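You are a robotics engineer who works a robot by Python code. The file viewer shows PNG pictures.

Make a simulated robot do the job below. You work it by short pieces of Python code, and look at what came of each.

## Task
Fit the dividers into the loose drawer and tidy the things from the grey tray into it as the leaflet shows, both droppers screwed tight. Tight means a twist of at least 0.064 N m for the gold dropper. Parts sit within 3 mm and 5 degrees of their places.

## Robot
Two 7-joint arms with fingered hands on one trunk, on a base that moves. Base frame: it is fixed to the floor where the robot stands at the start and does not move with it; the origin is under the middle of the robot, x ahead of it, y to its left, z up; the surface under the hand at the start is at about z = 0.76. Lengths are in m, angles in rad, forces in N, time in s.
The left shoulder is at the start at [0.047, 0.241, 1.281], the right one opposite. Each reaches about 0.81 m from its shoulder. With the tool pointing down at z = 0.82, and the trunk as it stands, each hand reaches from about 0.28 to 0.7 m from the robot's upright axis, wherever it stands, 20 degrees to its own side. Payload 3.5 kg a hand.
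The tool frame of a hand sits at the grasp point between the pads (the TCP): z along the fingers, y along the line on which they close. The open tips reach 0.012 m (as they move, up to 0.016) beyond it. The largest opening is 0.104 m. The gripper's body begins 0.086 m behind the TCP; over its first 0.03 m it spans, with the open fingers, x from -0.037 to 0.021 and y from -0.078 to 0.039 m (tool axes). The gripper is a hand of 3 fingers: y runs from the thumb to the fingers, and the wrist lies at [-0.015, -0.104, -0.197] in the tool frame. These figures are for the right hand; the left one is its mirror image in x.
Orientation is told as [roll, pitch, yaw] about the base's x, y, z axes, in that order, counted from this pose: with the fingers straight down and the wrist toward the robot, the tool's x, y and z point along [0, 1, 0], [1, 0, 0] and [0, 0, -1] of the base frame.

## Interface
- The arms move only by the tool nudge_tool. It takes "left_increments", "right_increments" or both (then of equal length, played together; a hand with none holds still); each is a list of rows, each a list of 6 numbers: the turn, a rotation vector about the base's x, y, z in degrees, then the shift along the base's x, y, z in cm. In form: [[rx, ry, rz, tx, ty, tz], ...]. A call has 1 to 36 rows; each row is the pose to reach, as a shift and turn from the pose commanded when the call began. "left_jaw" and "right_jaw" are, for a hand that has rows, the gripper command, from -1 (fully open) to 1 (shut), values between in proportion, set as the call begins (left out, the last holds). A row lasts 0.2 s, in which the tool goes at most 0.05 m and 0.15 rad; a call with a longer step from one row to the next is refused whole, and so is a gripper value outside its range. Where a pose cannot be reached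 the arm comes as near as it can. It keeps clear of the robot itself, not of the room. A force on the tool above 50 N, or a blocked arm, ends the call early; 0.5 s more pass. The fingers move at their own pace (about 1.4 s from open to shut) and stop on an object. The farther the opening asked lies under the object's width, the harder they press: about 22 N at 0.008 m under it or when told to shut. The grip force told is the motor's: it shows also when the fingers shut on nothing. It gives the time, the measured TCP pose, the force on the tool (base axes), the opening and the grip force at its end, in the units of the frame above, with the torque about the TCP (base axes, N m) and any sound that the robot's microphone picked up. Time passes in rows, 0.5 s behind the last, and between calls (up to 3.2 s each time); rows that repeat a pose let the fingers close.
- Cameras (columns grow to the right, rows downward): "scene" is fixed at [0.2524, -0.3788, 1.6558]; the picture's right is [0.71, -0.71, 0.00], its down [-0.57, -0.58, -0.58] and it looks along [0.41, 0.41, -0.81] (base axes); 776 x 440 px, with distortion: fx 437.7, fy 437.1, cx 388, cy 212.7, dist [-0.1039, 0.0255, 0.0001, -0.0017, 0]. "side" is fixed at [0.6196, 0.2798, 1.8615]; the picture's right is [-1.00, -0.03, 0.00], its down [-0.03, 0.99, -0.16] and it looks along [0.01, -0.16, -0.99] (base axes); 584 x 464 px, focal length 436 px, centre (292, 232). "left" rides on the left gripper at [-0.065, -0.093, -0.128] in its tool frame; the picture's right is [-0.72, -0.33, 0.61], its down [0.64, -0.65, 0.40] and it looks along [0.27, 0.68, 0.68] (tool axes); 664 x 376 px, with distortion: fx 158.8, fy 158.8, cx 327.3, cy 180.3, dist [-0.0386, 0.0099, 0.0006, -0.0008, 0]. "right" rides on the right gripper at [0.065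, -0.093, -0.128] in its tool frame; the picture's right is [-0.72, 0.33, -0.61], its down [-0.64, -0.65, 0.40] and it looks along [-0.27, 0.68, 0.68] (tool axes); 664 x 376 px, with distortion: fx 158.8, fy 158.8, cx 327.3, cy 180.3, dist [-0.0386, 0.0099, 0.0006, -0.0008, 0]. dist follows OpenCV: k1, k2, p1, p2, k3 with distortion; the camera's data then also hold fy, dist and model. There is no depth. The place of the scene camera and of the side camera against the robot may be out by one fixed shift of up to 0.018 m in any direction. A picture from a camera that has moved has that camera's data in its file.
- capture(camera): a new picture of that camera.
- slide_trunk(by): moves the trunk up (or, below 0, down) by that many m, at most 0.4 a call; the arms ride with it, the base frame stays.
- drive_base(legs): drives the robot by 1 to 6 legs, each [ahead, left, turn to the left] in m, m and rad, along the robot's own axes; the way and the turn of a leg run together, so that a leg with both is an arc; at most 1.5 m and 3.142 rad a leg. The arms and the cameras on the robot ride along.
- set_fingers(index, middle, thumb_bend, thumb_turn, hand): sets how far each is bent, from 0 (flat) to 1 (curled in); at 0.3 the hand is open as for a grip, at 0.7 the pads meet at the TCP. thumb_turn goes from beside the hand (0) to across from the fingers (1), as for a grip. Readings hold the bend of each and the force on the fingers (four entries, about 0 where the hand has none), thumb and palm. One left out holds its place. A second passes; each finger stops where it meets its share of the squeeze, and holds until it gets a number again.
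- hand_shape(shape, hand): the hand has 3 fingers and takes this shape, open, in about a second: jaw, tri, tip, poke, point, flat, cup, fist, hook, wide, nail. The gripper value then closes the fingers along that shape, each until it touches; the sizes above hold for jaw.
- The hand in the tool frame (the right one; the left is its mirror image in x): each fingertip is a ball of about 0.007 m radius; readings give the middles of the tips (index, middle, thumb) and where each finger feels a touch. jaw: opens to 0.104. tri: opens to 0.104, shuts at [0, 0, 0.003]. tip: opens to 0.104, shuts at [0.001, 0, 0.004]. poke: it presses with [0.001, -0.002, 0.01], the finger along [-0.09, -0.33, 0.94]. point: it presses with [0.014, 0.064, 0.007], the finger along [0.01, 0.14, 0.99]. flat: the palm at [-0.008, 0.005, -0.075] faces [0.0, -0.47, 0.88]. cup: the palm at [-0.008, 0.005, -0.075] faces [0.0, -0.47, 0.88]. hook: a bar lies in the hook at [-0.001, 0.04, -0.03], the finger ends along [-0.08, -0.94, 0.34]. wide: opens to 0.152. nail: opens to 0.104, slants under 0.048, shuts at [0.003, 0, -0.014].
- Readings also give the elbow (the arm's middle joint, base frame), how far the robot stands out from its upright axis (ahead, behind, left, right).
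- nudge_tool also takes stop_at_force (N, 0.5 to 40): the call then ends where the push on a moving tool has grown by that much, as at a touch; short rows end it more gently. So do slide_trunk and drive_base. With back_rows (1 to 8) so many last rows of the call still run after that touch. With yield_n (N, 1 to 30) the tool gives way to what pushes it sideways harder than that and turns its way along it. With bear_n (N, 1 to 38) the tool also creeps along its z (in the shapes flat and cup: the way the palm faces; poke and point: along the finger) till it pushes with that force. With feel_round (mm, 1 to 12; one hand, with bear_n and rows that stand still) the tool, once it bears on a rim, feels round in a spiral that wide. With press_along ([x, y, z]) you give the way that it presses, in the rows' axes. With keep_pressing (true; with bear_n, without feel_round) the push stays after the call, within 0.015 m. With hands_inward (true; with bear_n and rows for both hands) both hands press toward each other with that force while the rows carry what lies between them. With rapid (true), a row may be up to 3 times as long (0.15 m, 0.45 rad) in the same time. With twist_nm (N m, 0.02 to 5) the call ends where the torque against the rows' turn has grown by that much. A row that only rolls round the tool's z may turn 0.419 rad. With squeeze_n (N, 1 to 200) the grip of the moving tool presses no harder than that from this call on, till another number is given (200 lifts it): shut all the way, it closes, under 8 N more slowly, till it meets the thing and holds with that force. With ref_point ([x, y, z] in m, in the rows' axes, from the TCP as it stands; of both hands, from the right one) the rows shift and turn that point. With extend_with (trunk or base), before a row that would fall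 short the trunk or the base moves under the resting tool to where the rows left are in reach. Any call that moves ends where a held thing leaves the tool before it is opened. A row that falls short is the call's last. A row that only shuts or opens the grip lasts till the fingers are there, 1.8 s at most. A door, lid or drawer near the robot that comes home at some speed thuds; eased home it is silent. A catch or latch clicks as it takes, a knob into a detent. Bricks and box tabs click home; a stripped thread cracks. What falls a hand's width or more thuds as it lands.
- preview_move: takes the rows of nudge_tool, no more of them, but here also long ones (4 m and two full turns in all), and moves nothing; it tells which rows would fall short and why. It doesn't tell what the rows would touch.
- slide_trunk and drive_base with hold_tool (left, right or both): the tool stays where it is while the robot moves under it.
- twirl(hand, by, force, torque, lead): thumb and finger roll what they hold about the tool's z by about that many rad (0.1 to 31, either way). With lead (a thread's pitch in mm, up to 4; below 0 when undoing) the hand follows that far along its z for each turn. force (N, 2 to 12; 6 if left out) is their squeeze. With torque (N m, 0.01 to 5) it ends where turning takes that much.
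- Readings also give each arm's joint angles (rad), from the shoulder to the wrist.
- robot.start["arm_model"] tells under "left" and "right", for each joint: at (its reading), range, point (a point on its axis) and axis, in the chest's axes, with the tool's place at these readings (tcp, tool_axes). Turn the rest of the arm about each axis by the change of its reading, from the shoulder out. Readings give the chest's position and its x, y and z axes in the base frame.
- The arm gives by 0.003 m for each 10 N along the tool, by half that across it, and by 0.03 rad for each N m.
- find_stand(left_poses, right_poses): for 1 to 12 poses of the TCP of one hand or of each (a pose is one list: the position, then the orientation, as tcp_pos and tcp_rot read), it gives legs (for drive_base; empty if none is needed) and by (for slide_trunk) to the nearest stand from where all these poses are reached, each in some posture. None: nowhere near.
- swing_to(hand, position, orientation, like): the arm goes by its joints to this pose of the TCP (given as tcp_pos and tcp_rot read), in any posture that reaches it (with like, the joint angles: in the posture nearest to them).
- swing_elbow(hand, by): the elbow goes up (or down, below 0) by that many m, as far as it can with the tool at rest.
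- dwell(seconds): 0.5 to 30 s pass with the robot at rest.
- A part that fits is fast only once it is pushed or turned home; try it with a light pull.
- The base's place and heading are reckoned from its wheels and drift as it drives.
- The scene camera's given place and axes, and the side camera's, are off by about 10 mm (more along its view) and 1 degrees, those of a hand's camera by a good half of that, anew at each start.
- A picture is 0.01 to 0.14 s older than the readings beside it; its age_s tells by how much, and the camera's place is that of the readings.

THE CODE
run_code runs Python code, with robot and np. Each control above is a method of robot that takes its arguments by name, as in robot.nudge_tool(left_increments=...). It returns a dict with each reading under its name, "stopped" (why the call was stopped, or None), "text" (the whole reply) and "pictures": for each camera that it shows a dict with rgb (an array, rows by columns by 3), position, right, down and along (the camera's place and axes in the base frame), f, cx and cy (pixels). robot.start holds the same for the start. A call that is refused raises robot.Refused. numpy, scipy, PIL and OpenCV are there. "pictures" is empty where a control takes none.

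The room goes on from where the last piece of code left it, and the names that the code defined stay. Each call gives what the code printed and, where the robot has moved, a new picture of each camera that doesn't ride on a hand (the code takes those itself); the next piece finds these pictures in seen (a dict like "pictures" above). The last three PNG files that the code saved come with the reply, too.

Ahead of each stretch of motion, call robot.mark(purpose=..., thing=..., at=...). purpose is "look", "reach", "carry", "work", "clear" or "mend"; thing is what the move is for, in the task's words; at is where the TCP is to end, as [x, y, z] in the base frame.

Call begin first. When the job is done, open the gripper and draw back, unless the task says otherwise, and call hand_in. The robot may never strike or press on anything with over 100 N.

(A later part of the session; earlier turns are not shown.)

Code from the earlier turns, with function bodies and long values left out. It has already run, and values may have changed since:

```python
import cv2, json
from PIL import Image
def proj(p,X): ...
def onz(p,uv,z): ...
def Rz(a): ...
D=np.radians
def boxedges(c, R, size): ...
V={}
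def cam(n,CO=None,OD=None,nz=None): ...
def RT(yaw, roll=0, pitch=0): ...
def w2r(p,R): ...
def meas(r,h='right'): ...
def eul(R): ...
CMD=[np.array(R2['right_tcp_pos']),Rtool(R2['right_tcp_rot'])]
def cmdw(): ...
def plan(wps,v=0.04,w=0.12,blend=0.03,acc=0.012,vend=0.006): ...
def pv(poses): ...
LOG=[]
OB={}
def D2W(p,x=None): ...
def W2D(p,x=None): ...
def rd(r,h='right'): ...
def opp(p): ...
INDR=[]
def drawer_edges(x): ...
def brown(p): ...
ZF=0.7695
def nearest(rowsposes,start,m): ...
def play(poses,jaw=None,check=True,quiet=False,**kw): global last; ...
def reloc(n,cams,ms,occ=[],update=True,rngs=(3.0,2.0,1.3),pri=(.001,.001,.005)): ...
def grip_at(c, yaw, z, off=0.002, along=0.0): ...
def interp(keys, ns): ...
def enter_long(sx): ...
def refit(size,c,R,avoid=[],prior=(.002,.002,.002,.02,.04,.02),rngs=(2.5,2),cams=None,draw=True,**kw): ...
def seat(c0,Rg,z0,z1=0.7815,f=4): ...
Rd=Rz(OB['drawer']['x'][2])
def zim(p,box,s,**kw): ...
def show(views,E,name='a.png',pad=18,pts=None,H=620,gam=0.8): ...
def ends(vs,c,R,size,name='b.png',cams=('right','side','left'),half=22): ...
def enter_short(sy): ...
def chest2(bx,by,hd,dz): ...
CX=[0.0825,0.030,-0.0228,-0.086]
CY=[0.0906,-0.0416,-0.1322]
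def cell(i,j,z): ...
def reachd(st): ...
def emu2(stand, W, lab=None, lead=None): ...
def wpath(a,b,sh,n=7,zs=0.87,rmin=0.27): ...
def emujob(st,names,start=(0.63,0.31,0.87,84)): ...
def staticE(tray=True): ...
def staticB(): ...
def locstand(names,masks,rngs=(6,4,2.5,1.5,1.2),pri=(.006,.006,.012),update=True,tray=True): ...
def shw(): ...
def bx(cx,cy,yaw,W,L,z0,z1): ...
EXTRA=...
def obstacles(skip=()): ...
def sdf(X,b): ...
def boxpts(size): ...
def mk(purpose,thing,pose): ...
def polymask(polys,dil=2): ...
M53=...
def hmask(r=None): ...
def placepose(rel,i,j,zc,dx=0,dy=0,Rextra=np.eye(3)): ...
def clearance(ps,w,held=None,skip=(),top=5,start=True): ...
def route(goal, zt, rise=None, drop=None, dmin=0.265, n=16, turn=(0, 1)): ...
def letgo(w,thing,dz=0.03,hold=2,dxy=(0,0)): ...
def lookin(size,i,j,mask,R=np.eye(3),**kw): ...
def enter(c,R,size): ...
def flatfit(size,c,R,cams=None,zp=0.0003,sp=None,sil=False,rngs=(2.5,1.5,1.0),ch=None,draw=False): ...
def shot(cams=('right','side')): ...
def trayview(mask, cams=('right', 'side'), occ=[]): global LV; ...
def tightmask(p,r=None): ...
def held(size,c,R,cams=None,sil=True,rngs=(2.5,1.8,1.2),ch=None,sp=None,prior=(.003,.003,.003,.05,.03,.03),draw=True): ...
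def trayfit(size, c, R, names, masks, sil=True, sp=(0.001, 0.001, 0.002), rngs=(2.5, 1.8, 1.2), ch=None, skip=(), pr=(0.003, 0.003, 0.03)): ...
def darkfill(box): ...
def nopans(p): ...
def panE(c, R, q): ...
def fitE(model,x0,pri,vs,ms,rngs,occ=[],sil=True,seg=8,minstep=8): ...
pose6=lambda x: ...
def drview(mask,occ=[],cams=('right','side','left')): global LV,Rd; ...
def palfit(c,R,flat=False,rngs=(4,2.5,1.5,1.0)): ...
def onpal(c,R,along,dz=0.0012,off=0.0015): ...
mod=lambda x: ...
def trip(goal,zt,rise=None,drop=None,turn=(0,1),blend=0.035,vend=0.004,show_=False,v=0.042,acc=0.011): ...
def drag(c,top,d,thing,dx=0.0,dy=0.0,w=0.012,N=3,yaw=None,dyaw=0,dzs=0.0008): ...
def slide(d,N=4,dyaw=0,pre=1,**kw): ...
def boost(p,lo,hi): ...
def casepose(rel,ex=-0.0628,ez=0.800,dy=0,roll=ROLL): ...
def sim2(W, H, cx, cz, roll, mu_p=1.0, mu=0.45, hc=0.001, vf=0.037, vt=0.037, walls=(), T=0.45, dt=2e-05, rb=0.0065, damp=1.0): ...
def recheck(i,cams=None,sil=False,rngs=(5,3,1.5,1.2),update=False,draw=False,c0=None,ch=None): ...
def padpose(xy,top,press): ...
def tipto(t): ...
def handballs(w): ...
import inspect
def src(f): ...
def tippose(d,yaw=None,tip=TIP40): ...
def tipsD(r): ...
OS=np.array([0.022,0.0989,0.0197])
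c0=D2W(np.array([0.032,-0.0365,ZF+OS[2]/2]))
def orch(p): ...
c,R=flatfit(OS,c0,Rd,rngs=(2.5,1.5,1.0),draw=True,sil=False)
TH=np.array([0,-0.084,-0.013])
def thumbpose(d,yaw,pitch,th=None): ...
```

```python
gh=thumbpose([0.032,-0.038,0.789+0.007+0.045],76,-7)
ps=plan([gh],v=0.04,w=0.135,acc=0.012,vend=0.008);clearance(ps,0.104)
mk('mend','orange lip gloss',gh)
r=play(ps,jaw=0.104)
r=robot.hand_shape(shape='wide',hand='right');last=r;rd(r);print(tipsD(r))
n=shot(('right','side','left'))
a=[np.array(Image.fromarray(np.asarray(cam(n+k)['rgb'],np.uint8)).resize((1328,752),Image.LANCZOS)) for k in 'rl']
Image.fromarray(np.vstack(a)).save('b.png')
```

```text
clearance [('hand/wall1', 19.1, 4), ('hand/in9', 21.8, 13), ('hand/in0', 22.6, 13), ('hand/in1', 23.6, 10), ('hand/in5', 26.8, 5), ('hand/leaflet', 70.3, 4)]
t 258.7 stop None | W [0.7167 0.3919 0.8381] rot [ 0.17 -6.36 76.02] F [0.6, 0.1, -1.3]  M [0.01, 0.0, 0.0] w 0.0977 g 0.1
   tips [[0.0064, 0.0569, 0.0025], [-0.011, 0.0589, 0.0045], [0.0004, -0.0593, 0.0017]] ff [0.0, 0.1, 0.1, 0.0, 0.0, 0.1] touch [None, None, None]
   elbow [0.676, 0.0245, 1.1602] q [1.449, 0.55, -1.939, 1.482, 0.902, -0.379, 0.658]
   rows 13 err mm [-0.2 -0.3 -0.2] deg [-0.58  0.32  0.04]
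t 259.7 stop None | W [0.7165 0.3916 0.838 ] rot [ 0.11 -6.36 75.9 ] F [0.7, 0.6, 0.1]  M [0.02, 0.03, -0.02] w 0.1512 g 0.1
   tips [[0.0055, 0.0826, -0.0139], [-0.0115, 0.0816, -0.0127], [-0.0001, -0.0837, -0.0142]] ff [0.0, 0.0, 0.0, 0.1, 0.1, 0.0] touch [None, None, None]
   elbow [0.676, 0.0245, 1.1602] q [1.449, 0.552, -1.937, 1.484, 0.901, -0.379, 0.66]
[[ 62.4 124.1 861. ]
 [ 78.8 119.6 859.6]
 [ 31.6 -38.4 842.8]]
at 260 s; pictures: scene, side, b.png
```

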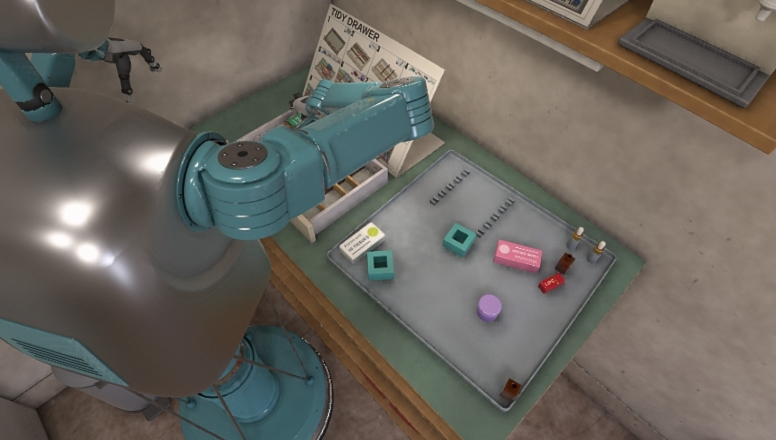

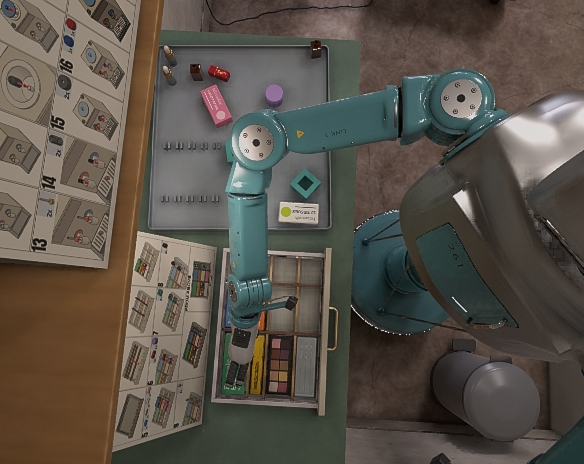

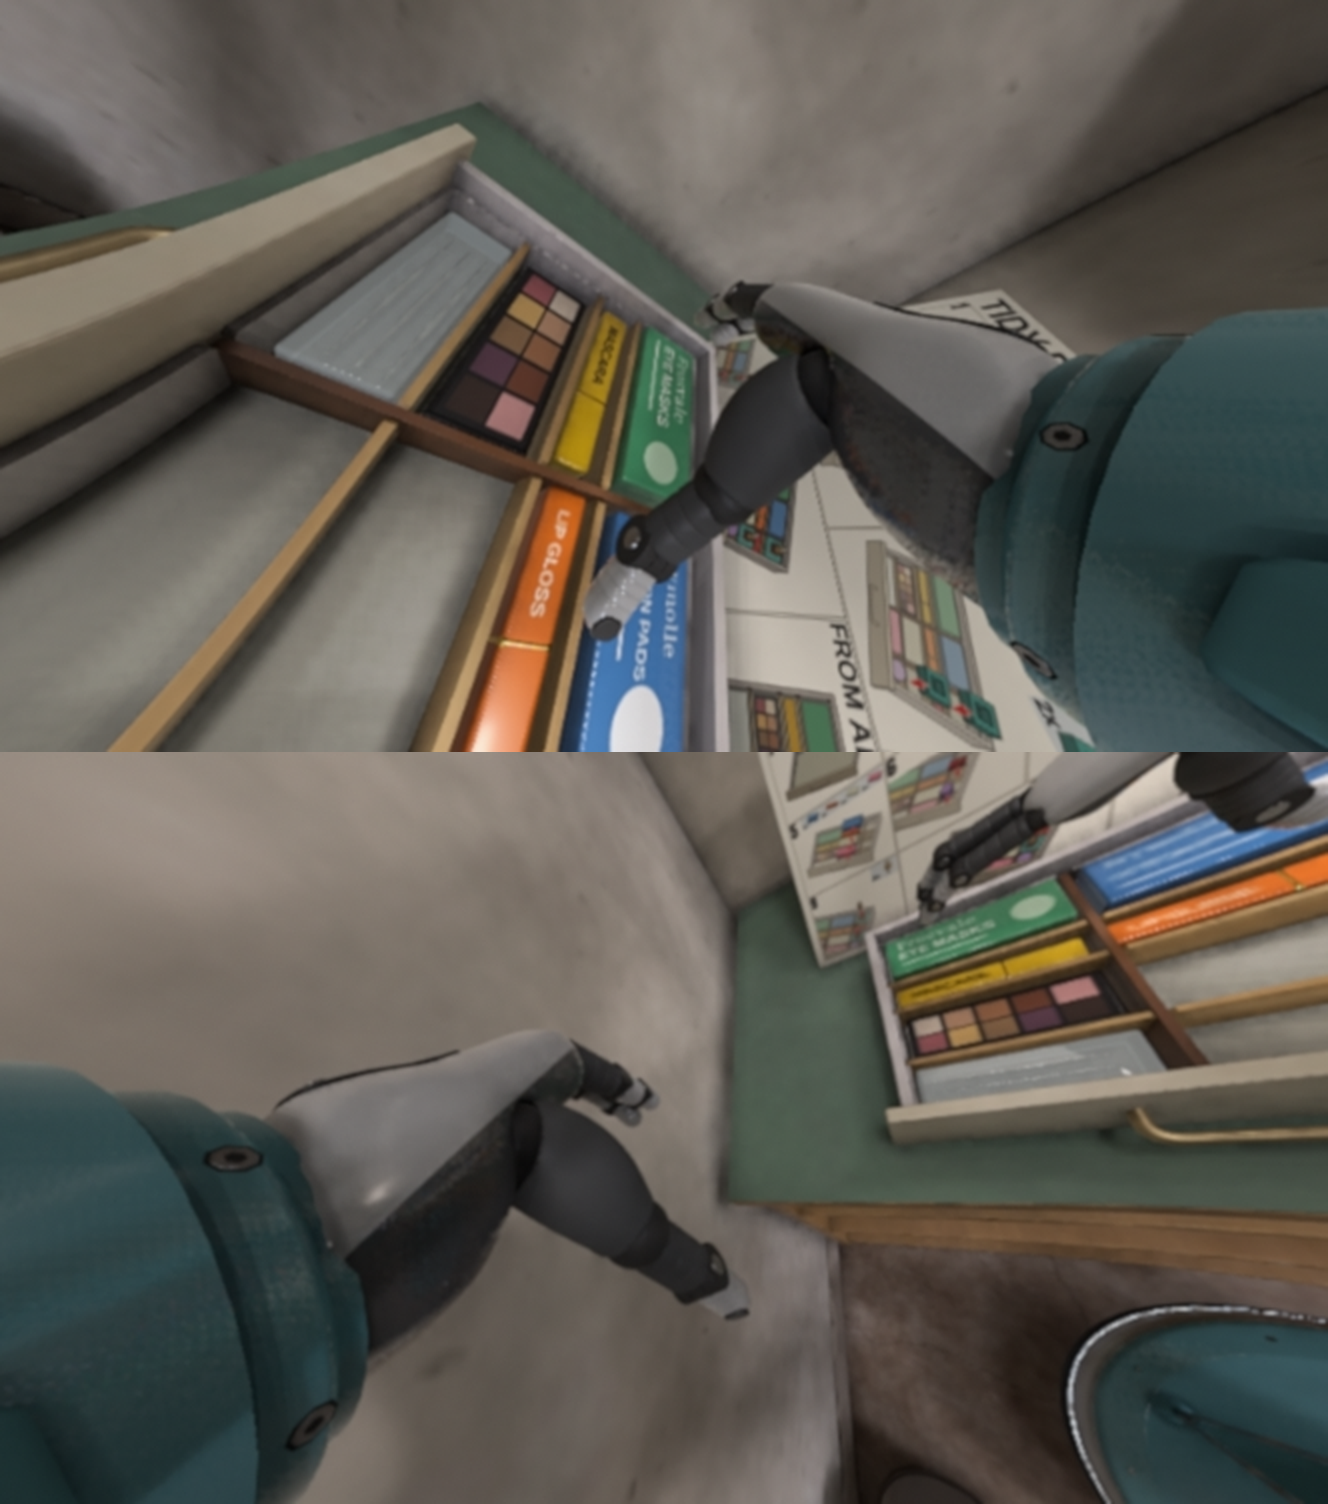

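```python
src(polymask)
MWD=polymask([[(283,312),(292,282),(312,258),(340,232),(358,190),(368,175),(340,165),(346,146),(372,134),(440,143),(530,172),(580,150),(664,146),(664,376),(520,376),(490,300),(430,268),(405,232),(372,268),(340,292),(308,325),(292,325)]]) if 'polys' in inspect.signature(polymask).parameters else None
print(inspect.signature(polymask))
```

```text
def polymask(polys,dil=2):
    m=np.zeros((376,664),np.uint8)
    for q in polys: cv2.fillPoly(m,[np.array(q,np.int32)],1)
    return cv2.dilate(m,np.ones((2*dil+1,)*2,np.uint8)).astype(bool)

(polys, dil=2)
at 260 s; pictures: none, as the robot has not moved
```

```python
vs,ms=drview(MWD)
c,R=recheck(10,rngs=(2.5,1.5,1.0),draw=True)
_=recheck(10,cams=('right',),rngs=(2.5,1.5,1.0));_=recheck(9,rngs=(2,1.5,1.0))
```

```text
drawer moved mm [ 0.07 -0.  ] deg -0.01 cam noise [-0.6  0.1  0.5 -0.5 -0.  -0.5  0.2  1.1  0.2 -0.4  0.2 -0.4]
  fit {'right': (43, 0.58), 'left': (33, 0.35)} sd mm [0.1 0.3 0.2] deg [0.06 0.06 0.18]
  in drawer: c mm [ 32.5 -37.4 779.8] tilt x,y / yaw [ 0.01 -0.    0.15] [22.  98.9 19.7]
  fit {'right': (49, 0.28)} sd mm [0.1 0.3 0.3] deg [0.06 0.06 0.2 ]
  in drawer: c mm [ 32.  -37.1 779.1] tilt x,y / yaw [-0.   -0.01  0.08] [22.  98.9 19.7]
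  fit {'right': (12, 0.06), 'left': (28, 0.06)} sd mm [0.3 0.3 0.3] deg [0.06 0.06 0.29]
  in drawer: c mm [ 84.2 -42.7 785.6] tilt x,y / yaw [0.   0.   0.55] [53.4 99.6 32.1]
at 260 s; pictures: a.png
```

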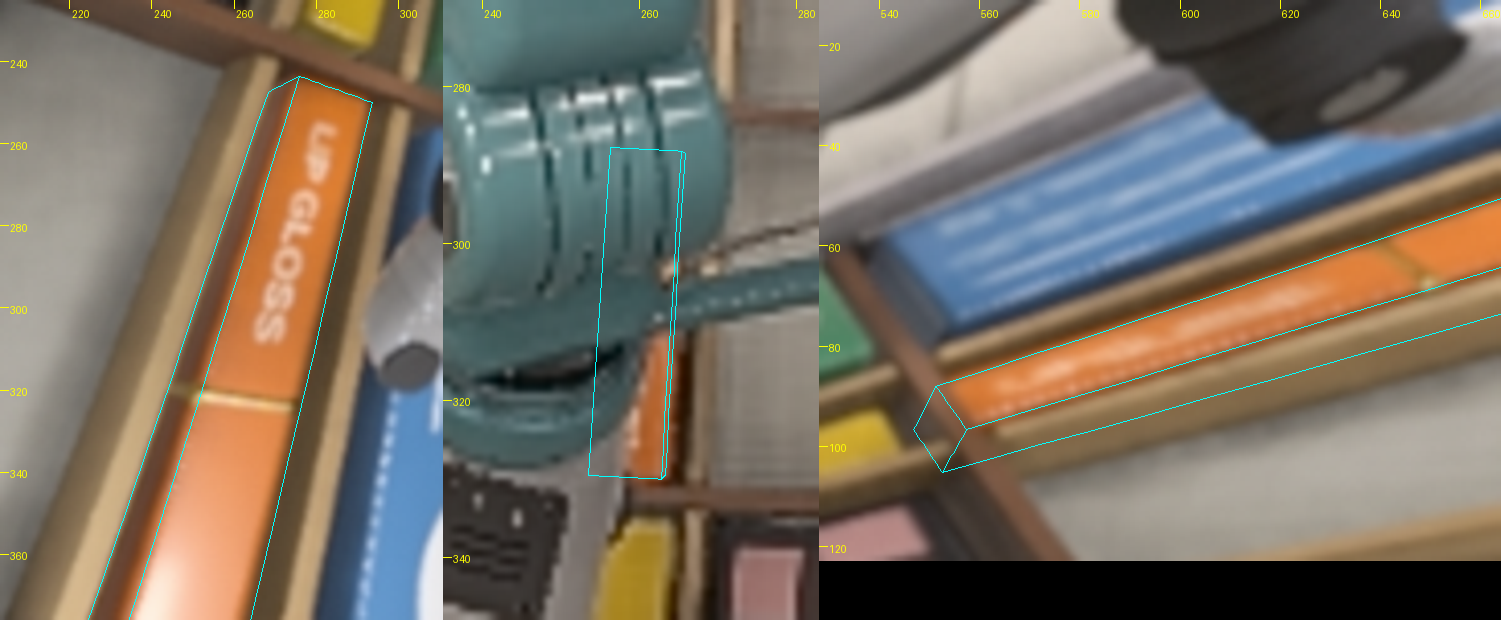

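```python
def ringpos():
    p=LV[0]['right'];return p
print('ring',(W2D(onz(vs['right'],(263,322.5),0.7892))*1000).round(1))
p,Q=cmdw();g=(p+[0.0005,0,-0.0445],Q)
mk('mend','orange lip gloss',g)
r=play(plan([g],v=0.02,acc=0.008,vend=0.003));print(tipsD(r))
```

```text
ring [[ 31.4 -51.2 789.2]]
t 261.0 stop None | W [0.7173 0.3909 0.7942] rot [ 0.11 -6.36 75.9 ] F [-0.3, -0.8, -0.1]  M [-0.01, 0.04, -0.02] w 0.1519 g 0.1
   tips [[0.0055, 0.0826, -0.0139], [-0.0108, 0.0826, -0.0126], [-0.0005, -0.0832, -0.0153]] ff [0.1, 0.0, 0.0, 0.0, 0.0, 0.0] touch [None, None, None]
   elbow [0.6665, 0.033, 1.1305] q [1.344, 0.503, -1.927, 1.356, 0.855, -0.307, 0.646]
   rows 5 err mm [-0.1 -1.3  0.4] deg [-0.59  0.27 -0.08]
[[ 63.1 123.5 817.2]
 [ 79.1 120.  815.9]
 [ 32.8 -38.8 800.2]]
at 261 s; pictures: scene, side
```

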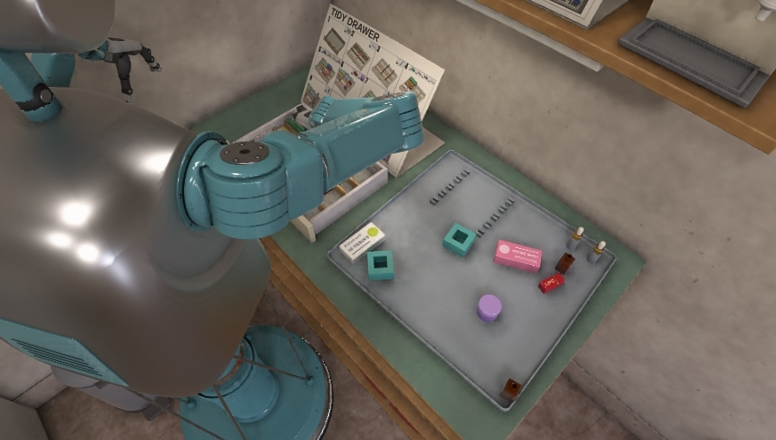

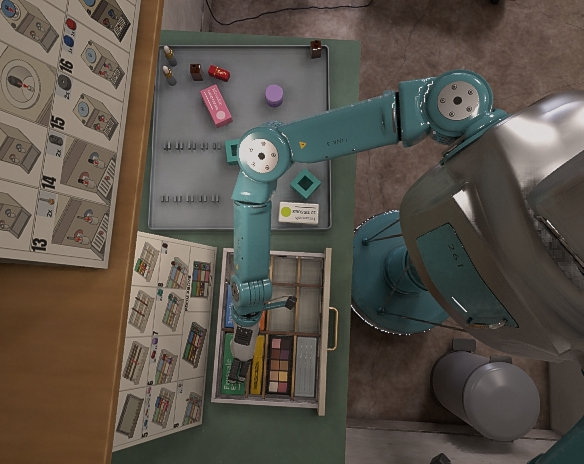

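```python
p,Q=cmdw();TH=np.array([-0.0003,-0.0835,-0.0147]);tp=p+Q@TH
Q2=RT(76,0,-9);p2=tp+[0,0,-0.003]-Q2@TH
dd=Rd@[-0.0016,-0.0042,0]
mk('mend','orange lip gloss',(p2+dd,Q2))
r=play([(p2,Q2)]*4+[(p2+dd*s,Q2) for s in(0.33,0.67,1)],bear_n=3,press_along=[0,0,-1]);print(tipsD(r))
vs,ms=drview(MWD)
c,R=recheck(10,cams=('right','left'),rngs=(2.5,1.5,1.0),draw=True,c0=[0.031,-0.040,0.78])
```

```text
t 262.7 stop None | W [0.7156 0.3881 0.7929] rot [ 0.17 -7.68 76.13] F [1.2, 0.6, 3.3]  M [-0.34, 0.1, 0.06] w 0.151 g 0.1
   tips [[0.0055, 0.0826, -0.0139], [-0.0108, 0.0826, -0.0126], [-0.0005, -0.0847, -0.0137]] ff [0.0, 0.1, 0.0, 0.0, 4.1, 0.0] touch [None, None, [0.0004, -0.0843, -0.009]]
   elbow [0.667, 0.0228, 1.1229] q [1.306, 0.531, -1.881, 1.379, 0.785, -0.305, 0.667]
   rows 7 err mm [-0.1 -0.  -0.9] deg [-1.24  0.49  0.16]
[[ 61.1 120.1 817.7]
 [ 77.  116.8 816.4]
 [ 31.3 -43.  795.2]]
  drawer moved mm [-0.14 -0.03] deg -0.03 cam noise [-0.4 -0.1  0.2 -0.1 -0.1 -0.4  0.3  1.1  0.2 -0.4  0.2 -0.5]
  fit {'right': (27, 0.1), 'left': (20, 0.54)} sd mm [0.2 0.3 0.3] deg [0.06 0.06 0.17]
  in drawer: c mm [ 31.3 -39.8 779.2] tilt x,y / yaw [-0.    0.   -0.44] [22.  98.9 19.7]
at 263 s; pictures: scene, side, a.png
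```

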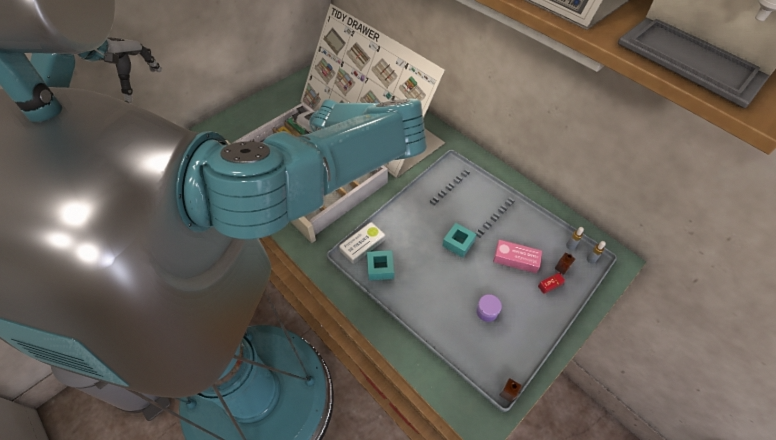

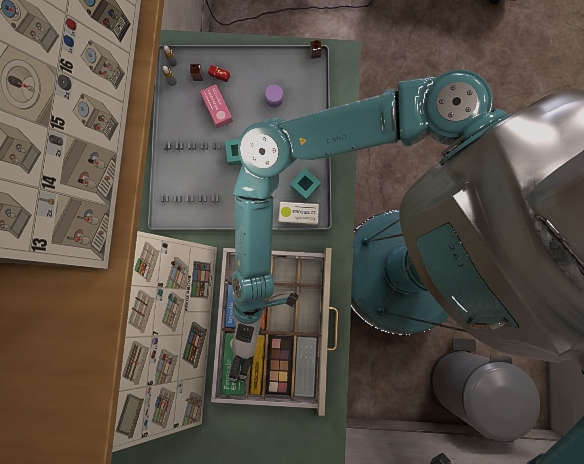

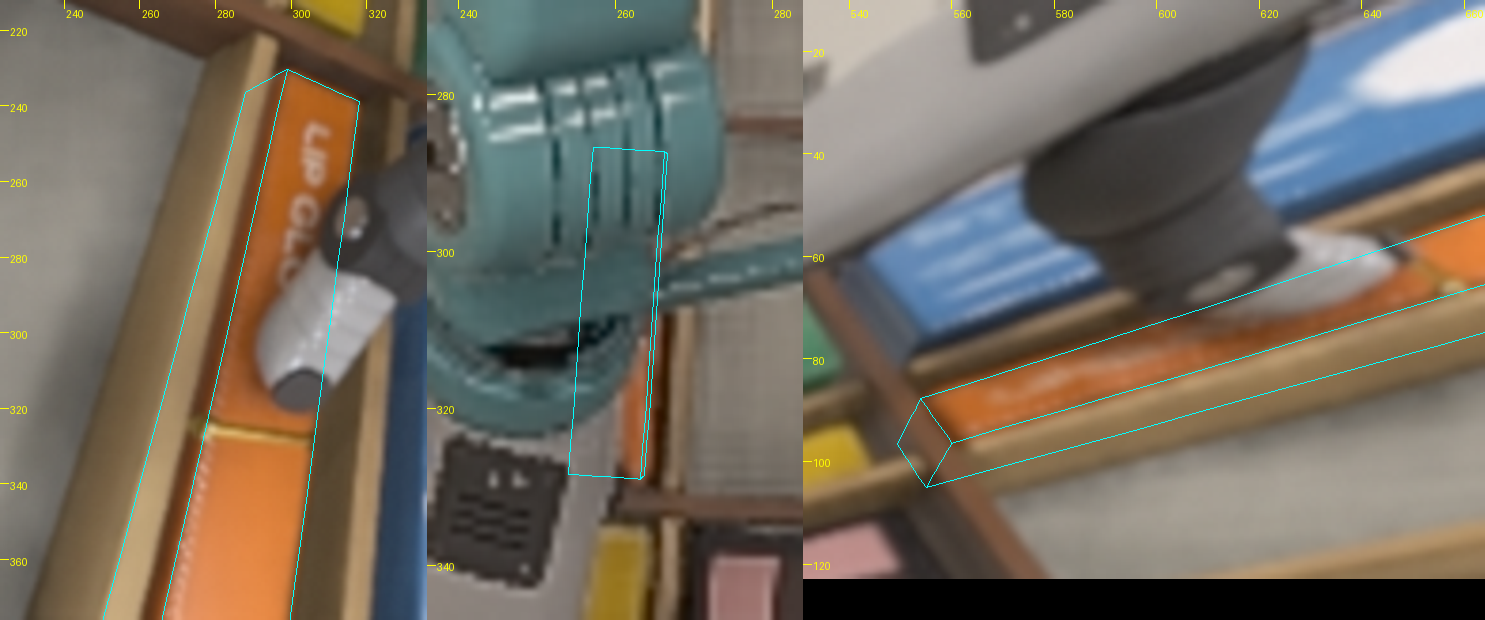

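```python
print('ring',(W2D(onz(vs['right'],(291,326.5),0.7892))*1000).round(1))
pm,Qm=meas(r);print('cmd',cmdw()[0],'meas',pm,'goal',p2+dd)
# keep the commanded attitude; height as the press left it
pc=p2+dd;pc[2]=pm[2]-0.0004
CMD[:]=w2r(pc,Q2)
d2=Rd@[-0.0012,-0.0024,0]
ps=[(pc+d2*0.5,Q2),(pc+d2,Q2),(pc+d2,Q2),(pc+d2*1.15+[0,0,0.004],Q2),(pc+d2*1.15+[0,0,0.016],Q2),(pc+d2*1.15+[0,0,0.034],Q2),(pc+d2*1.15+[0,0,0.044],Q2)]
r=play(ps);print(tipsD(r))
vs,ms=drview(MWD)
c,R=recheck(10,cams=('right',),rngs=(2.5,1.5,1.0),draw=True,c0=[0.0305,-0.0415,0.78])
```

```text
ring [[ 29.9 -54.5 789.2]]
cmd [0.7156 0.3881 0.7929] meas [0.7156 0.3881 0.7929] goal [0.7157 0.3881 0.7938]
t 264.5 stop None | W [0.7149 0.3853 0.835 ] rot [ 0.29 -8.08 75.9 ] F [-0.6, 1.3, -0.5]  M [-0.02, 0.0, 0.03] w 0.1514 g 0.1
   tips [[0.0055, 0.0826, -0.0139], [-0.0108, 0.0826, -0.0126], [-0.0002, -0.0826, -0.0147]] ff [0.0, 0.0, 0.0, 0.0, 0.0, 0.1] touch [None, None, None]
   elbow [0.674, 0.0058, 1.146] q [1.381, 0.6, -1.861, 1.522, 0.817, -0.387, 0.665]
   rows 7 err mm [ 0.6 -0.1 -1.5] deg [-0.82  0.5  -0.05]
[[ 60.9 117.2 860.4]
 [ 76.8 113.8 859. ]
 [ 30.6 -43.8 837.9]]
  drawer moved mm [ 0.02 -0.  ] deg 0.0 cam noise [-0.  -0.4  0.1  0.1  0.1  0.4  0.2  1.1  0.1 -0.4  0.2 -0.4]
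  fit {'right': (29, 0.24)} sd mm [0.2 0.3 0.3] deg [0.06 0.06 0.24]
  in drawer: c mm [ 29.6 -43.3 779.2] tilt x,y / yaw [-0.    0.   -0.11] [22.  98.9 19.7]
at 265 s; pictures: scene, side, a.png
```

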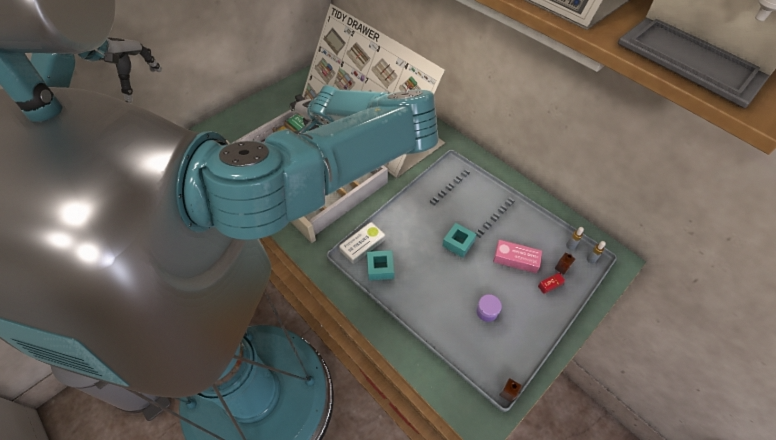

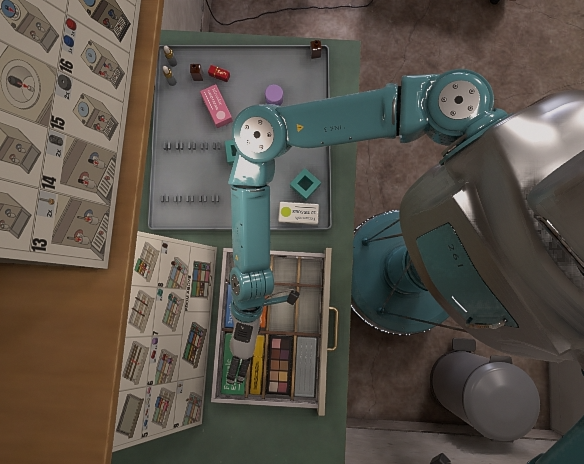

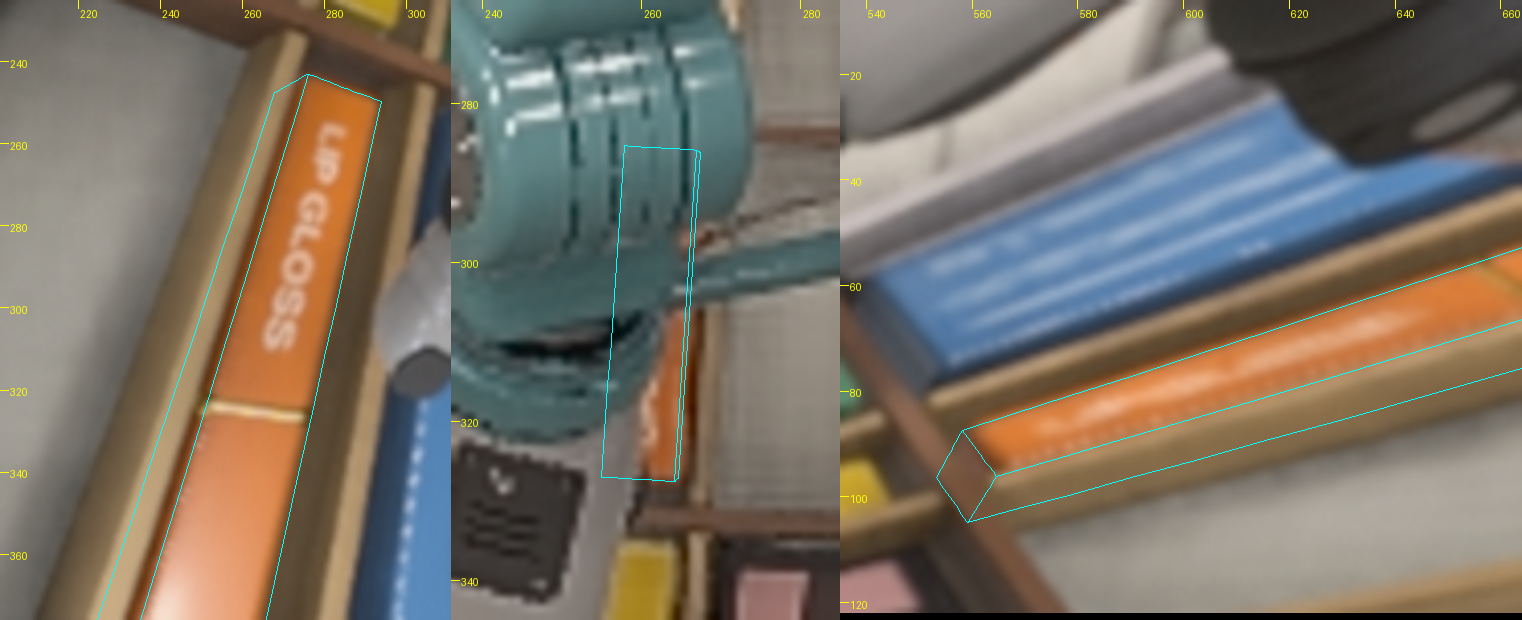

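```python
INDR[10]=(np.array([0.0297,-0.043,0.7793]),np.eye(3),OS)
WH=[0.076]
_play=play
def play(poses,jaw=None,check=True,quiet=False,**kw):
    if jaw is not None: kw['right_jaw']=float(np.clip(1-jaw/WH[0],-1,1))
    return _play(poses,None,check,quiet,**kw)
print([ (j['range']) for j in robot.start['arm_model']['right']['joints']] if 'joints' in robot.start['arm_model']['right'] else robot.start['arm_model']['right'].keys())
def tipfall(L,H,th,mu):
    # box standing on its low bottom edge, let go at tilt th: where its middle ends, from where that edge stood
    I=(L*L+H*H)/12;a=D(th);w=0;x=L/2*np.cos(a)-H/2*np.sin(a);vx=0;dt=2e-5;g=9.81
    while a>0:
        rx=L/2*np.cos(a)-H/2*np.sin(a);rz=L/2*np.sin(a)+H/2*np.cos(a);ve=vx+rz*w
        al=-g*rx/(I+rx*rx+rz*rz);F=-rz*al-rx*w*w;N=g+rx*al-rz*w*w
        if abs(ve)>1e-4 or abs(F)>mu*N:
            s=-np.sign(ve) if abs(ve)>1e-4 else np.sign(F)
            N=(g-rz*w*w)/(1+rx*(rx-s*mu*rz)/I);F=s*mu*N;al=(-N*rx+F*rz)/I
        w+=al*dt;a+=w*dt;vx+=F*dt;x+=vx*dt
    return x,vx,-rx*w
for mu in(0.25,0.35,0.5,0.8): print(mu,np.array(tipfall(0.098,0.02,18.5,mu))*1000)
print(OB['tis']['x'],OB['h2']['x'])
for al,ro in[(-0.029,8),(0.034,-8)]:
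    Q=RT(88.2,ro,0);pp=np.r_[np.array([0.6091,0.0724])+(Rz(D(88.2))@[0.002,al,0])[:2],0.7845]
    print(al,ro,pp,pv([(pp+[0,0,0.05],Q),(pp,Q)]));clearance([(pp+[0,0,0.04],Q),(pp,Q)],0.066,start=False)
    Q=RT(-1.45,ro-np.sign(ro)*18.4,0);pp=D2W(np.array([CX[2],CY[1]+al,0.811]));print('  place',pv([(pp+[0,0,0.04],Q),(pp,Q)]))
```

```text
dict_keys(['at', 'range', 'point', 'axis', 'slides', 'tcp', 'tool_axes'])
0.25 [ 45.0347  48.8344 461.547 ]
0.35 [ 45.8841  71.6608 458.6138]
0.5 [ 47.3526  99.2315 455.5686]
0.8 [ 49.011   98.1555 460.1257]
[0.6091 0.0724 1.5392 0.0513 0.0981 0.7656 0.7873] [ 0.5946 -0.0014  0.8596  0.056   0.0559  0.7669  0.7976]
-0.029 8 [0.6381 0.0735 0.7845] every row is in reach
  clearance [('hand/rimL', -5.8, 1), ('hand/tray', 3.2, 1), ('hand/tis', 4.7, 1), ('hand/h2', 17.7, 1), ('hand/wall3', 33.8, 1), ('hand/leaflet', 154.1, 1)]
  place every row is in reach
0.034 -8 [0.5752 0.0755 0.7845] every row is in reach
  clearance [('hand/rimL', -5.4, 1), ('hand/h2', 3.5, 1), ('hand/tray', 4.2, 1), ('hand/tis', 4.7, 1), ('hand/wall0', 27.5, 1)]
  place every row is in reach
at 265 s; pictures: scene, side
```

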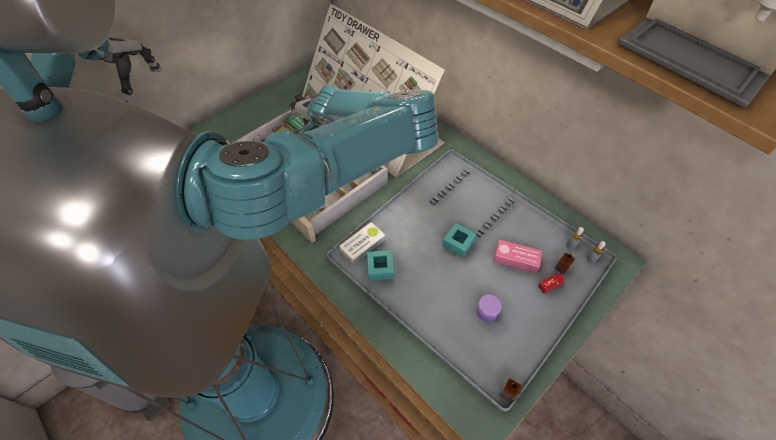

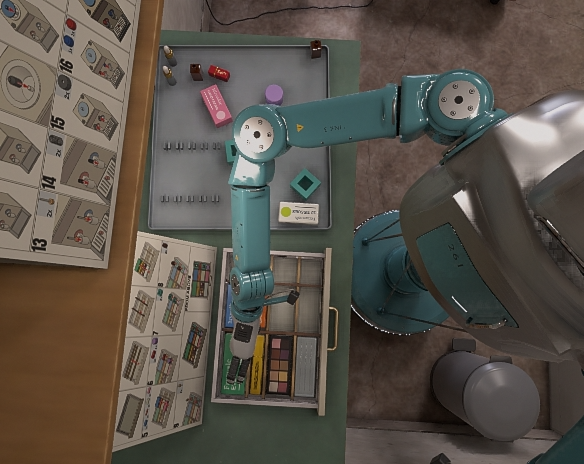

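```python
print(EXTRA['rimL'])
Q=RT(88.2,8,0);pp=np.r_[np.array([0.6091,0.0724])+(Rz(D(88.2))@[0.0,-0.029,0])[:2],0.7845]
g=(pp+[0,0,0.035],Q)
ps=trip(g,0.858,rise=0.852,drop=0.848,show_=True)
clearance(ps[:3],0.104);clearance(ps,0.066)
```

```text
(array([0.76  , 0.1185, 0.769 ]), array([[ 0.9996, -0.0297,  0.    ],
       [ 0.0297,  0.9996,  0.    ],
       [ 0.    ,  0.    ,  1.    ]]), array([0.45 , 0.004, 0.018]))
  dmin 0.262 rows 12 xmax 0.713 every row is in reach
[[713. 381. 846.  76.]
 [709. 362. 855.  77.]
 [701. 331. 858.  78.]
 [691. 290. 859.  80.]
 [681. 250. 858.  81.]
 [672. 210. 858.  83.]
 [662. 169. 857.  84.]
 [652. 129. 855.  86.]
 [643.  93. 851.  87.]
 [639.  73. 838.  88.]
 [638.  72. 823.  88.]
 [638.  71. 819.  88.]]
  clearance [('hand/in0', 22.1, 1), ('hand/in9', 22.6, 1), ('hand/in1', 27.1, 1), ('hand/in10', 27.1, 1), ('hand/in5', 33.7, 1), ('hand/leaflet', 98.8, 1)]
  clearance [('hand/h2', 19.4, 12), ('hand/in9', 21.9, 1), ('hand/tis', 23.0, 12), ('hand/in0', 23.7, 1), ('hand/wall3', 26.0, 6), ('hand/leaflet', 100.9, 1)]
at 265 s; pictures: scene, side
```

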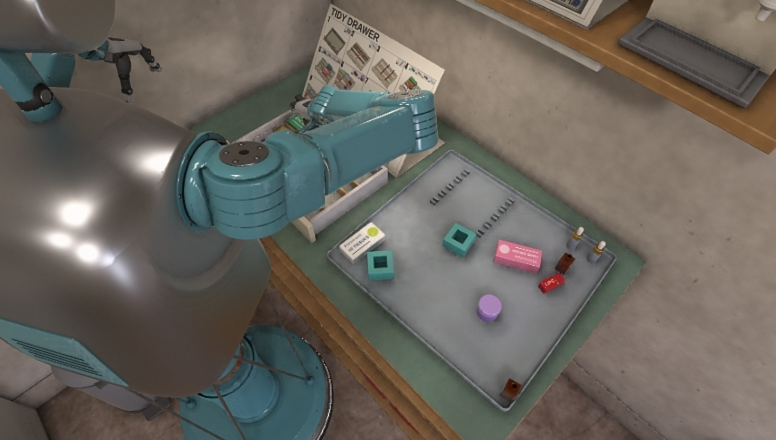

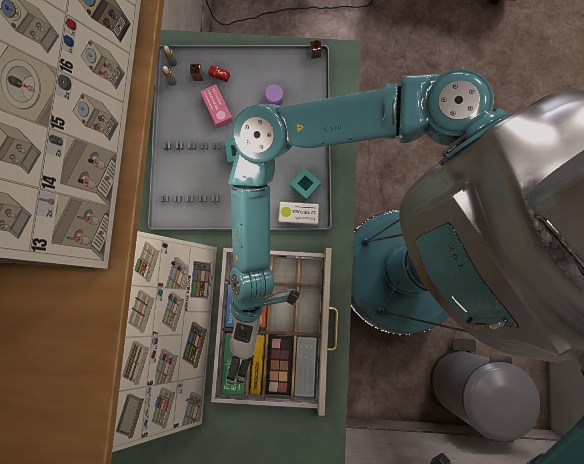

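```python
mk('reach','white tissues',(pp,Q))
r=play(ps,jaw=0.062)
vs,ms=trayview(M53,cams=('right','side','scene'));n=LV[2]
TS=np.array([0.0513,0.0981,0.0203])
c,R,TS=trayfit(TS,(0.6091,0.0724),Rz(1.5392),[n+'r'],{n+'r':M53},skip=('tis',))
rimE=boxedges(*EXTRA['rimL'])
im=cv2.resize(np.asarray(vs['right']['rgb'],np.uint8)[100:376,120:460],None,fx=4.5,fy=4.5,interpolation=cv2.INTER_CUBIC)
for a,b in [e[:2] for e in boxedges(c,R,TS)]+[(EXTRA['rimL'][0]+EXTRA['rimL'][1]@[-0.22,s,0.009],EXTRA['rimL'][0]+EXTRA['rimL'][1]@[-0.05,s,0.009]) for s in(-0.002,0.002)]:
    uv=proj(vs['right'],np.array([a+(b-a)*t for t in np.linspace(0,1,25)]));uv=((uv-[120,100]+0.5)*4.5).astype(int)
    for q in uv: cv2.circle(im,tuple(int(v) for v in q),1,(0,255,255),-1)
Image.fromarray(im).save('a.png')
```

```text
t 267.2 stop None | W [0.6389 0.071  0.8182] rot [ 8.31  0.52 88.17] F [-0.2, 0.4, -0.3]  M [0.02, 0.0, 0.01] w 0.0611 g 0.0
   tips [[0.006, 0.0375, 0.0039], [-0.0107, 0.0378, 0.0045], [-0.0008, -0.0398, 0.0031]] ff [0.1, 0.0, 0.0, 0.1, 0.0, 0.0] touch [None, None, None]
   elbow [0.5929, -0.2231, 1.2009] q [1.464, 1.438, -2.161, 1.976, 1.965, -0.374, -0.906]
   rows 12 err mm [ 0.8 -0.5 -1.3] deg [-0.51  0.32 -0.04]
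odo [0.23 1.65 1.17] sd [0.54 0.53 0.85] nz [-2.5  1.1 -0.7 -0.6  1.   0.2] [(187, 0.21)]
  c [608.9  72.9 776.9] yaw 88.13 size [50.6 98.5 19.9] sd [0.3 0.4 6.  0.7 0.7 1. ] {'v91_r': (24, 0.28)}
at 267 s; pictures: scene, side, a.png
```

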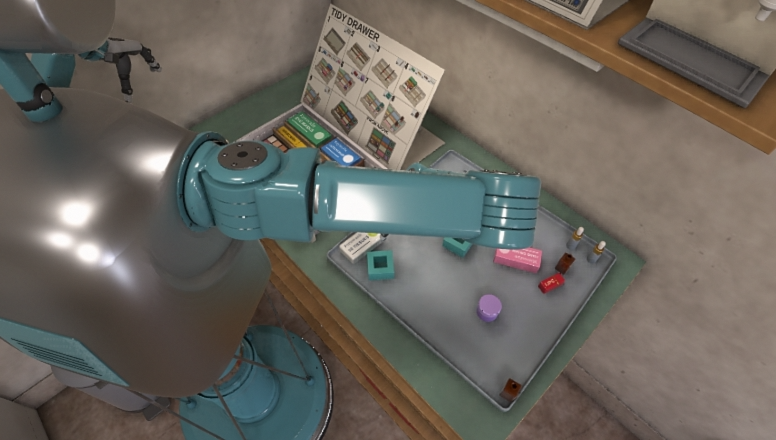

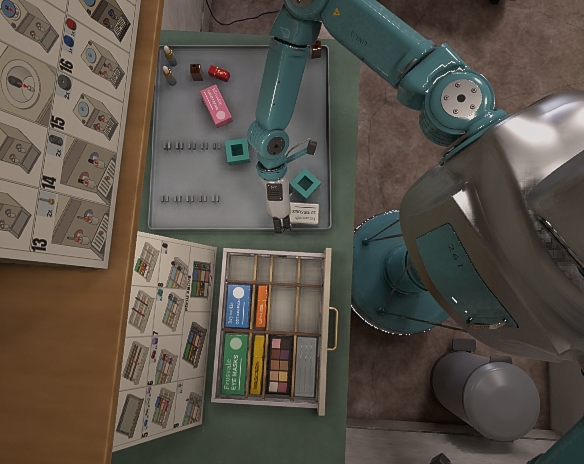

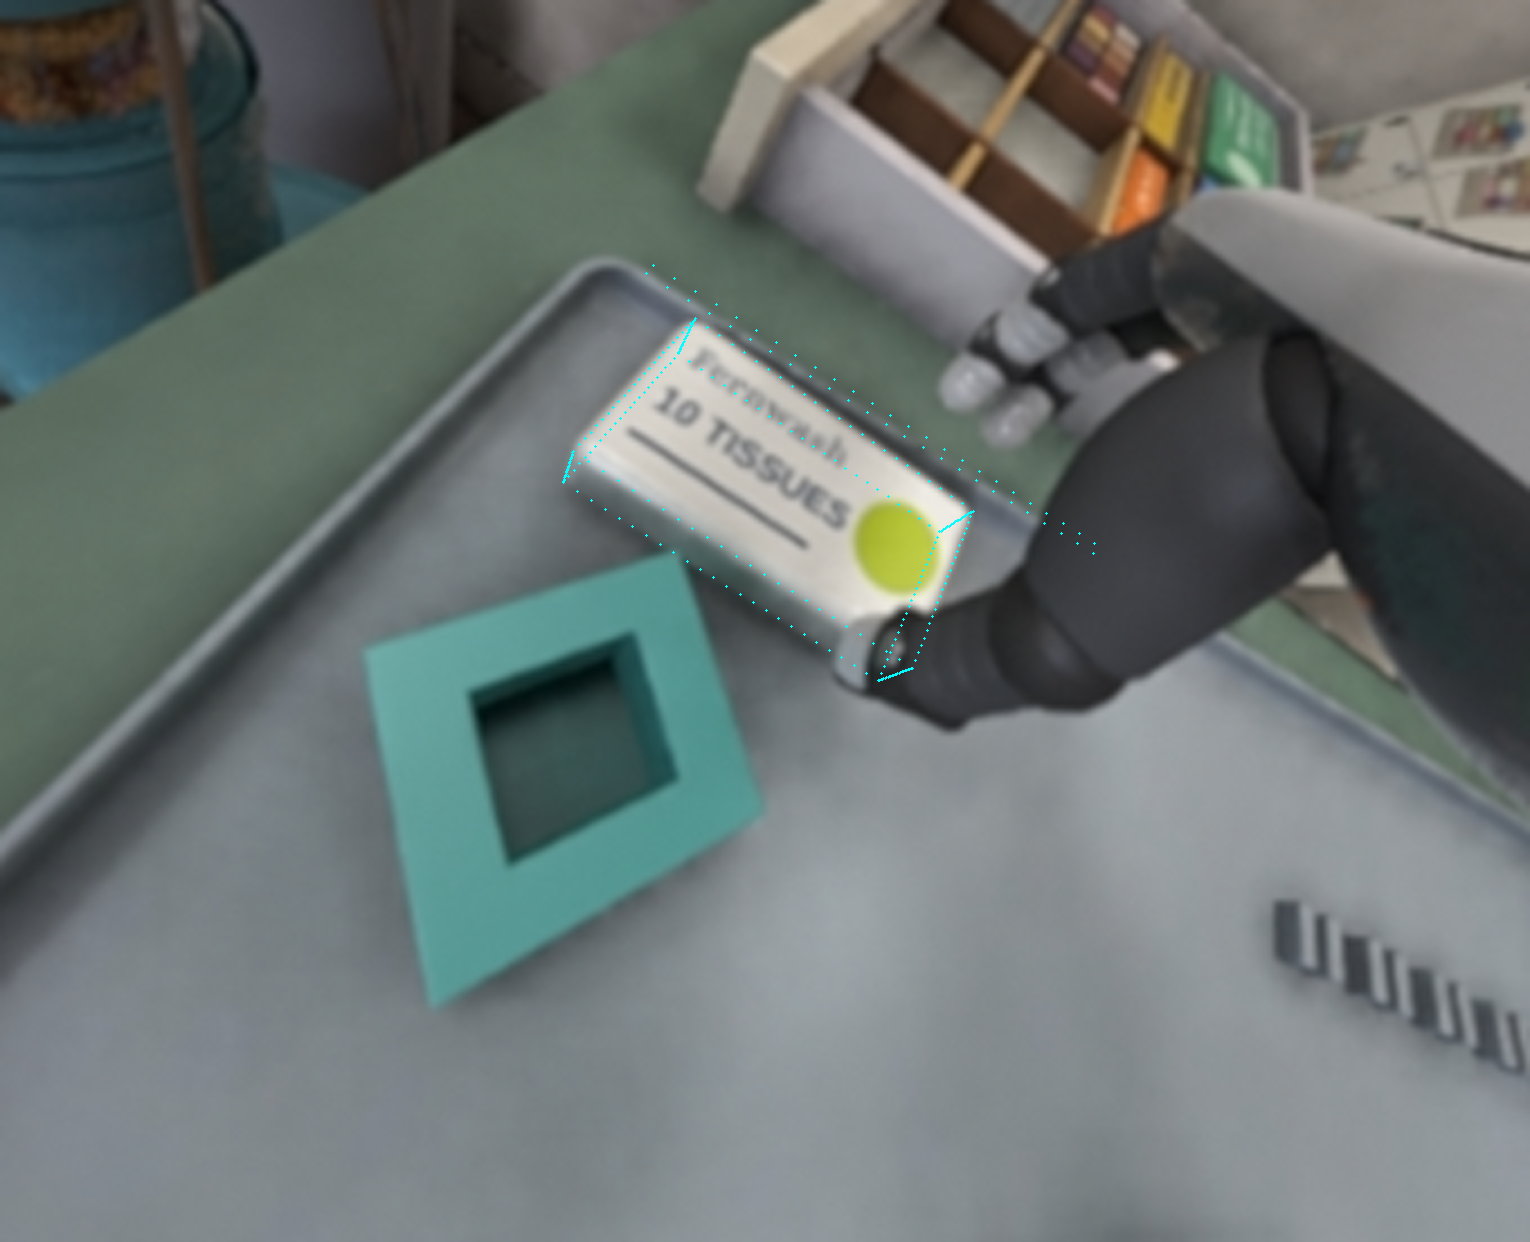

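```python
from scipy.ndimage import map_coordinates
def prof(p,X):
    uv=proj(p,X);a=np.asarray(p['rgb'],float)
    return np.stack([map_coordinates(a[...,k],[uv[:,1],uv[:,0]],order=1) for k in range(3)],1)
ys=np.arange(-0.016,0.012,0.001)
for nm,xs in[('v90_side',np.linspace(0.67,0.75,20)),(n+'r',np.linspace(0.715,0.75,20)),(n+'r',np.linspace(0.545,0.555,6)),('v82_r',np.linspace(0.62,0.70,20)),('v90_scene',np.linspace(0.68,0.72,20))]:
    if nm not in V: continue
    p=cam(nm);P_=np.mean([prof(p,np.c_[np.full(len(ys),x),0.1185+0.0297*(x-0.76)+ys,np.full(len(ys),0.773)]) for x in xs],0)
    print(nm,'cam',p['position'].round(3));print(' y',(ys*1000).round(0).astype(int));print(' L',P_.mean(1).round(0).astype(int));print(' G',(P_[:,1]-P_[:,2]).round(0).astype(int))
```

```text
v90_side cam [0.621 0.289 1.853]
 y [-16 -15 -14 -13 -12 -11 -10  -9  -8  -7  -6  -5  -4  -3  -2  -1   0   1   2   3   4   5   6   7   8   9  10  11]
 L [105 105 106 105 105 104 103 103 103 106 108 107 104 102  99  97  96  96  96  96  97  97  97  97  97  97  97  98]
 G [-1 -1 -1 -1 -1 -1 -1 -1 -1 -1 -1 -1 -1 -1  0  0  0  0  1  1  1  1  1  1  1  1  1  1]
v91_r cam [ 0.585 -0.022  0.957]
 y [-16 -15 -14 -13 -12 -11 -10  -9  -8  -7  -6  -5  -4  -3  -2  -1   0   1   2   3   4   5   6   7   8   9  10  11]
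 L [64 64 65 65 65 65 65 65 65 65 65 65 65 65 65 66 66 66 66 66 66 66 66 65 65 65 65 65]
 G [-5 -5 -5 -5 -5 -5 -5 -5 -5 -5 -5 -5 -5 -5 -5 -5 -5 -5 -5 -5 -5 -5 -5 -5 -5 -5 -5 -5]
v91_r cam [ 0.585 -0.022  0.957]
 y [-16 -15 -14 -13 -12 -11 -10  -9  -8  -7  -6  -5  -4  -3  -2  -1   0   1   2   3   4   5   6   7   8   9  10  11]
 L [122 123 123 122 121 121 118 112 106 101  99 100 103 109 120 131 137 134 123 110 100  95  95  96  97  98  98  98]
 G [ -4  -4  -6  -7  -8  -9 -10 -10 -10 -10 -10 -10 -10  -9  -8  -7  -5  -2   1   5   7   9  11  11  12  12  12  12]
v82_r cam [0.6   0.095 0.945]
 y [-16 -15 -14 -13 -12 -11 -10  -9  -8  -7  -6  -5  -4  -3  -2  -1   0   1   2   3   4   5   6   7   8   9  10  11]
 L [127 118 116 115 114 112 108 103  98  93  92  99 119 144 150 132 103  86  84  86  88  90  91  92  93  95  97 100]
 G [-1 -3 -3 -4 -4 -4 -5 -5 -6 -6 -7 -7 -7 -6 -4 -1  3  7  9 10 10 11 11 11 11 11 12 12]
at 267 s; pictures: none, as the robot has not moved
```

```python
EXTRA['rimL']=(np.array([0.76,0.1156,0.7685]),EXTRA['rimL'][1],np.array([0.45,0.004,0.017]))
c=np.array([0.609,0.0727,0.777]);R=Rz(D(88.15));TS=np.array([0.0508,0.0983,0.020])
Q=RT(88.15,8,0)
def tp(off,z,al=-0.0285):
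    # fingertip centres 'off' from the pack's left side
    return (np.r_[c[:2]+(R@[TS[0]/2+off-0.0352,al,0])[:2],z],Q)
ps=[tp(0.011,0.811),tp(0.0105,0.800),tp(0.009,0.792),tp(0.0068,0.7875),tp(0.0056,0.785),tp(0.0054,0.7843)]
clearance(ps,0.057,top=4)
mk('reach','white tissues',ps[-1])
r=play(ps,jaw=0.057)
```

```text
clearance [('hand/tis', -1.8, 6), ('hand/rimL', 1.0, 4), ('hand/tray', 3.0, 6), ('hand/h2', 15.5, 6), ('hand/leaflet', 156.6, 6)]
t 268.8 stop None | W [0.6358 0.0665 0.7855] rot [ 8.08  0.17 88.17] F [0.0, -1.9, 3.8]  M [0.18, -0.04, -0.01] w 0.0558 g 0.2
   tips [[0.0068, 0.0351, 0.0042], [-0.0116, 0.0343, 0.0031], [0.0003, -0.0361, 0.0034]] ff [0.3, 4.6, 0.0, 0.0, 0.0, 0.0] touch [[0.0058, 0.041, 0.0063], [-0.0111, 0.0424, 0.0048], None]
   elbow [0.6048, -0.2067, 1.1876] q [1.312, 1.372, -2.108, 1.885, 2.133, -0.293, -1.107]
   rows 6 err mm [-1.6 -0.8  1.2] deg [-0.17  0.08  0.02]
at 269 s; pictures: scene, side
```

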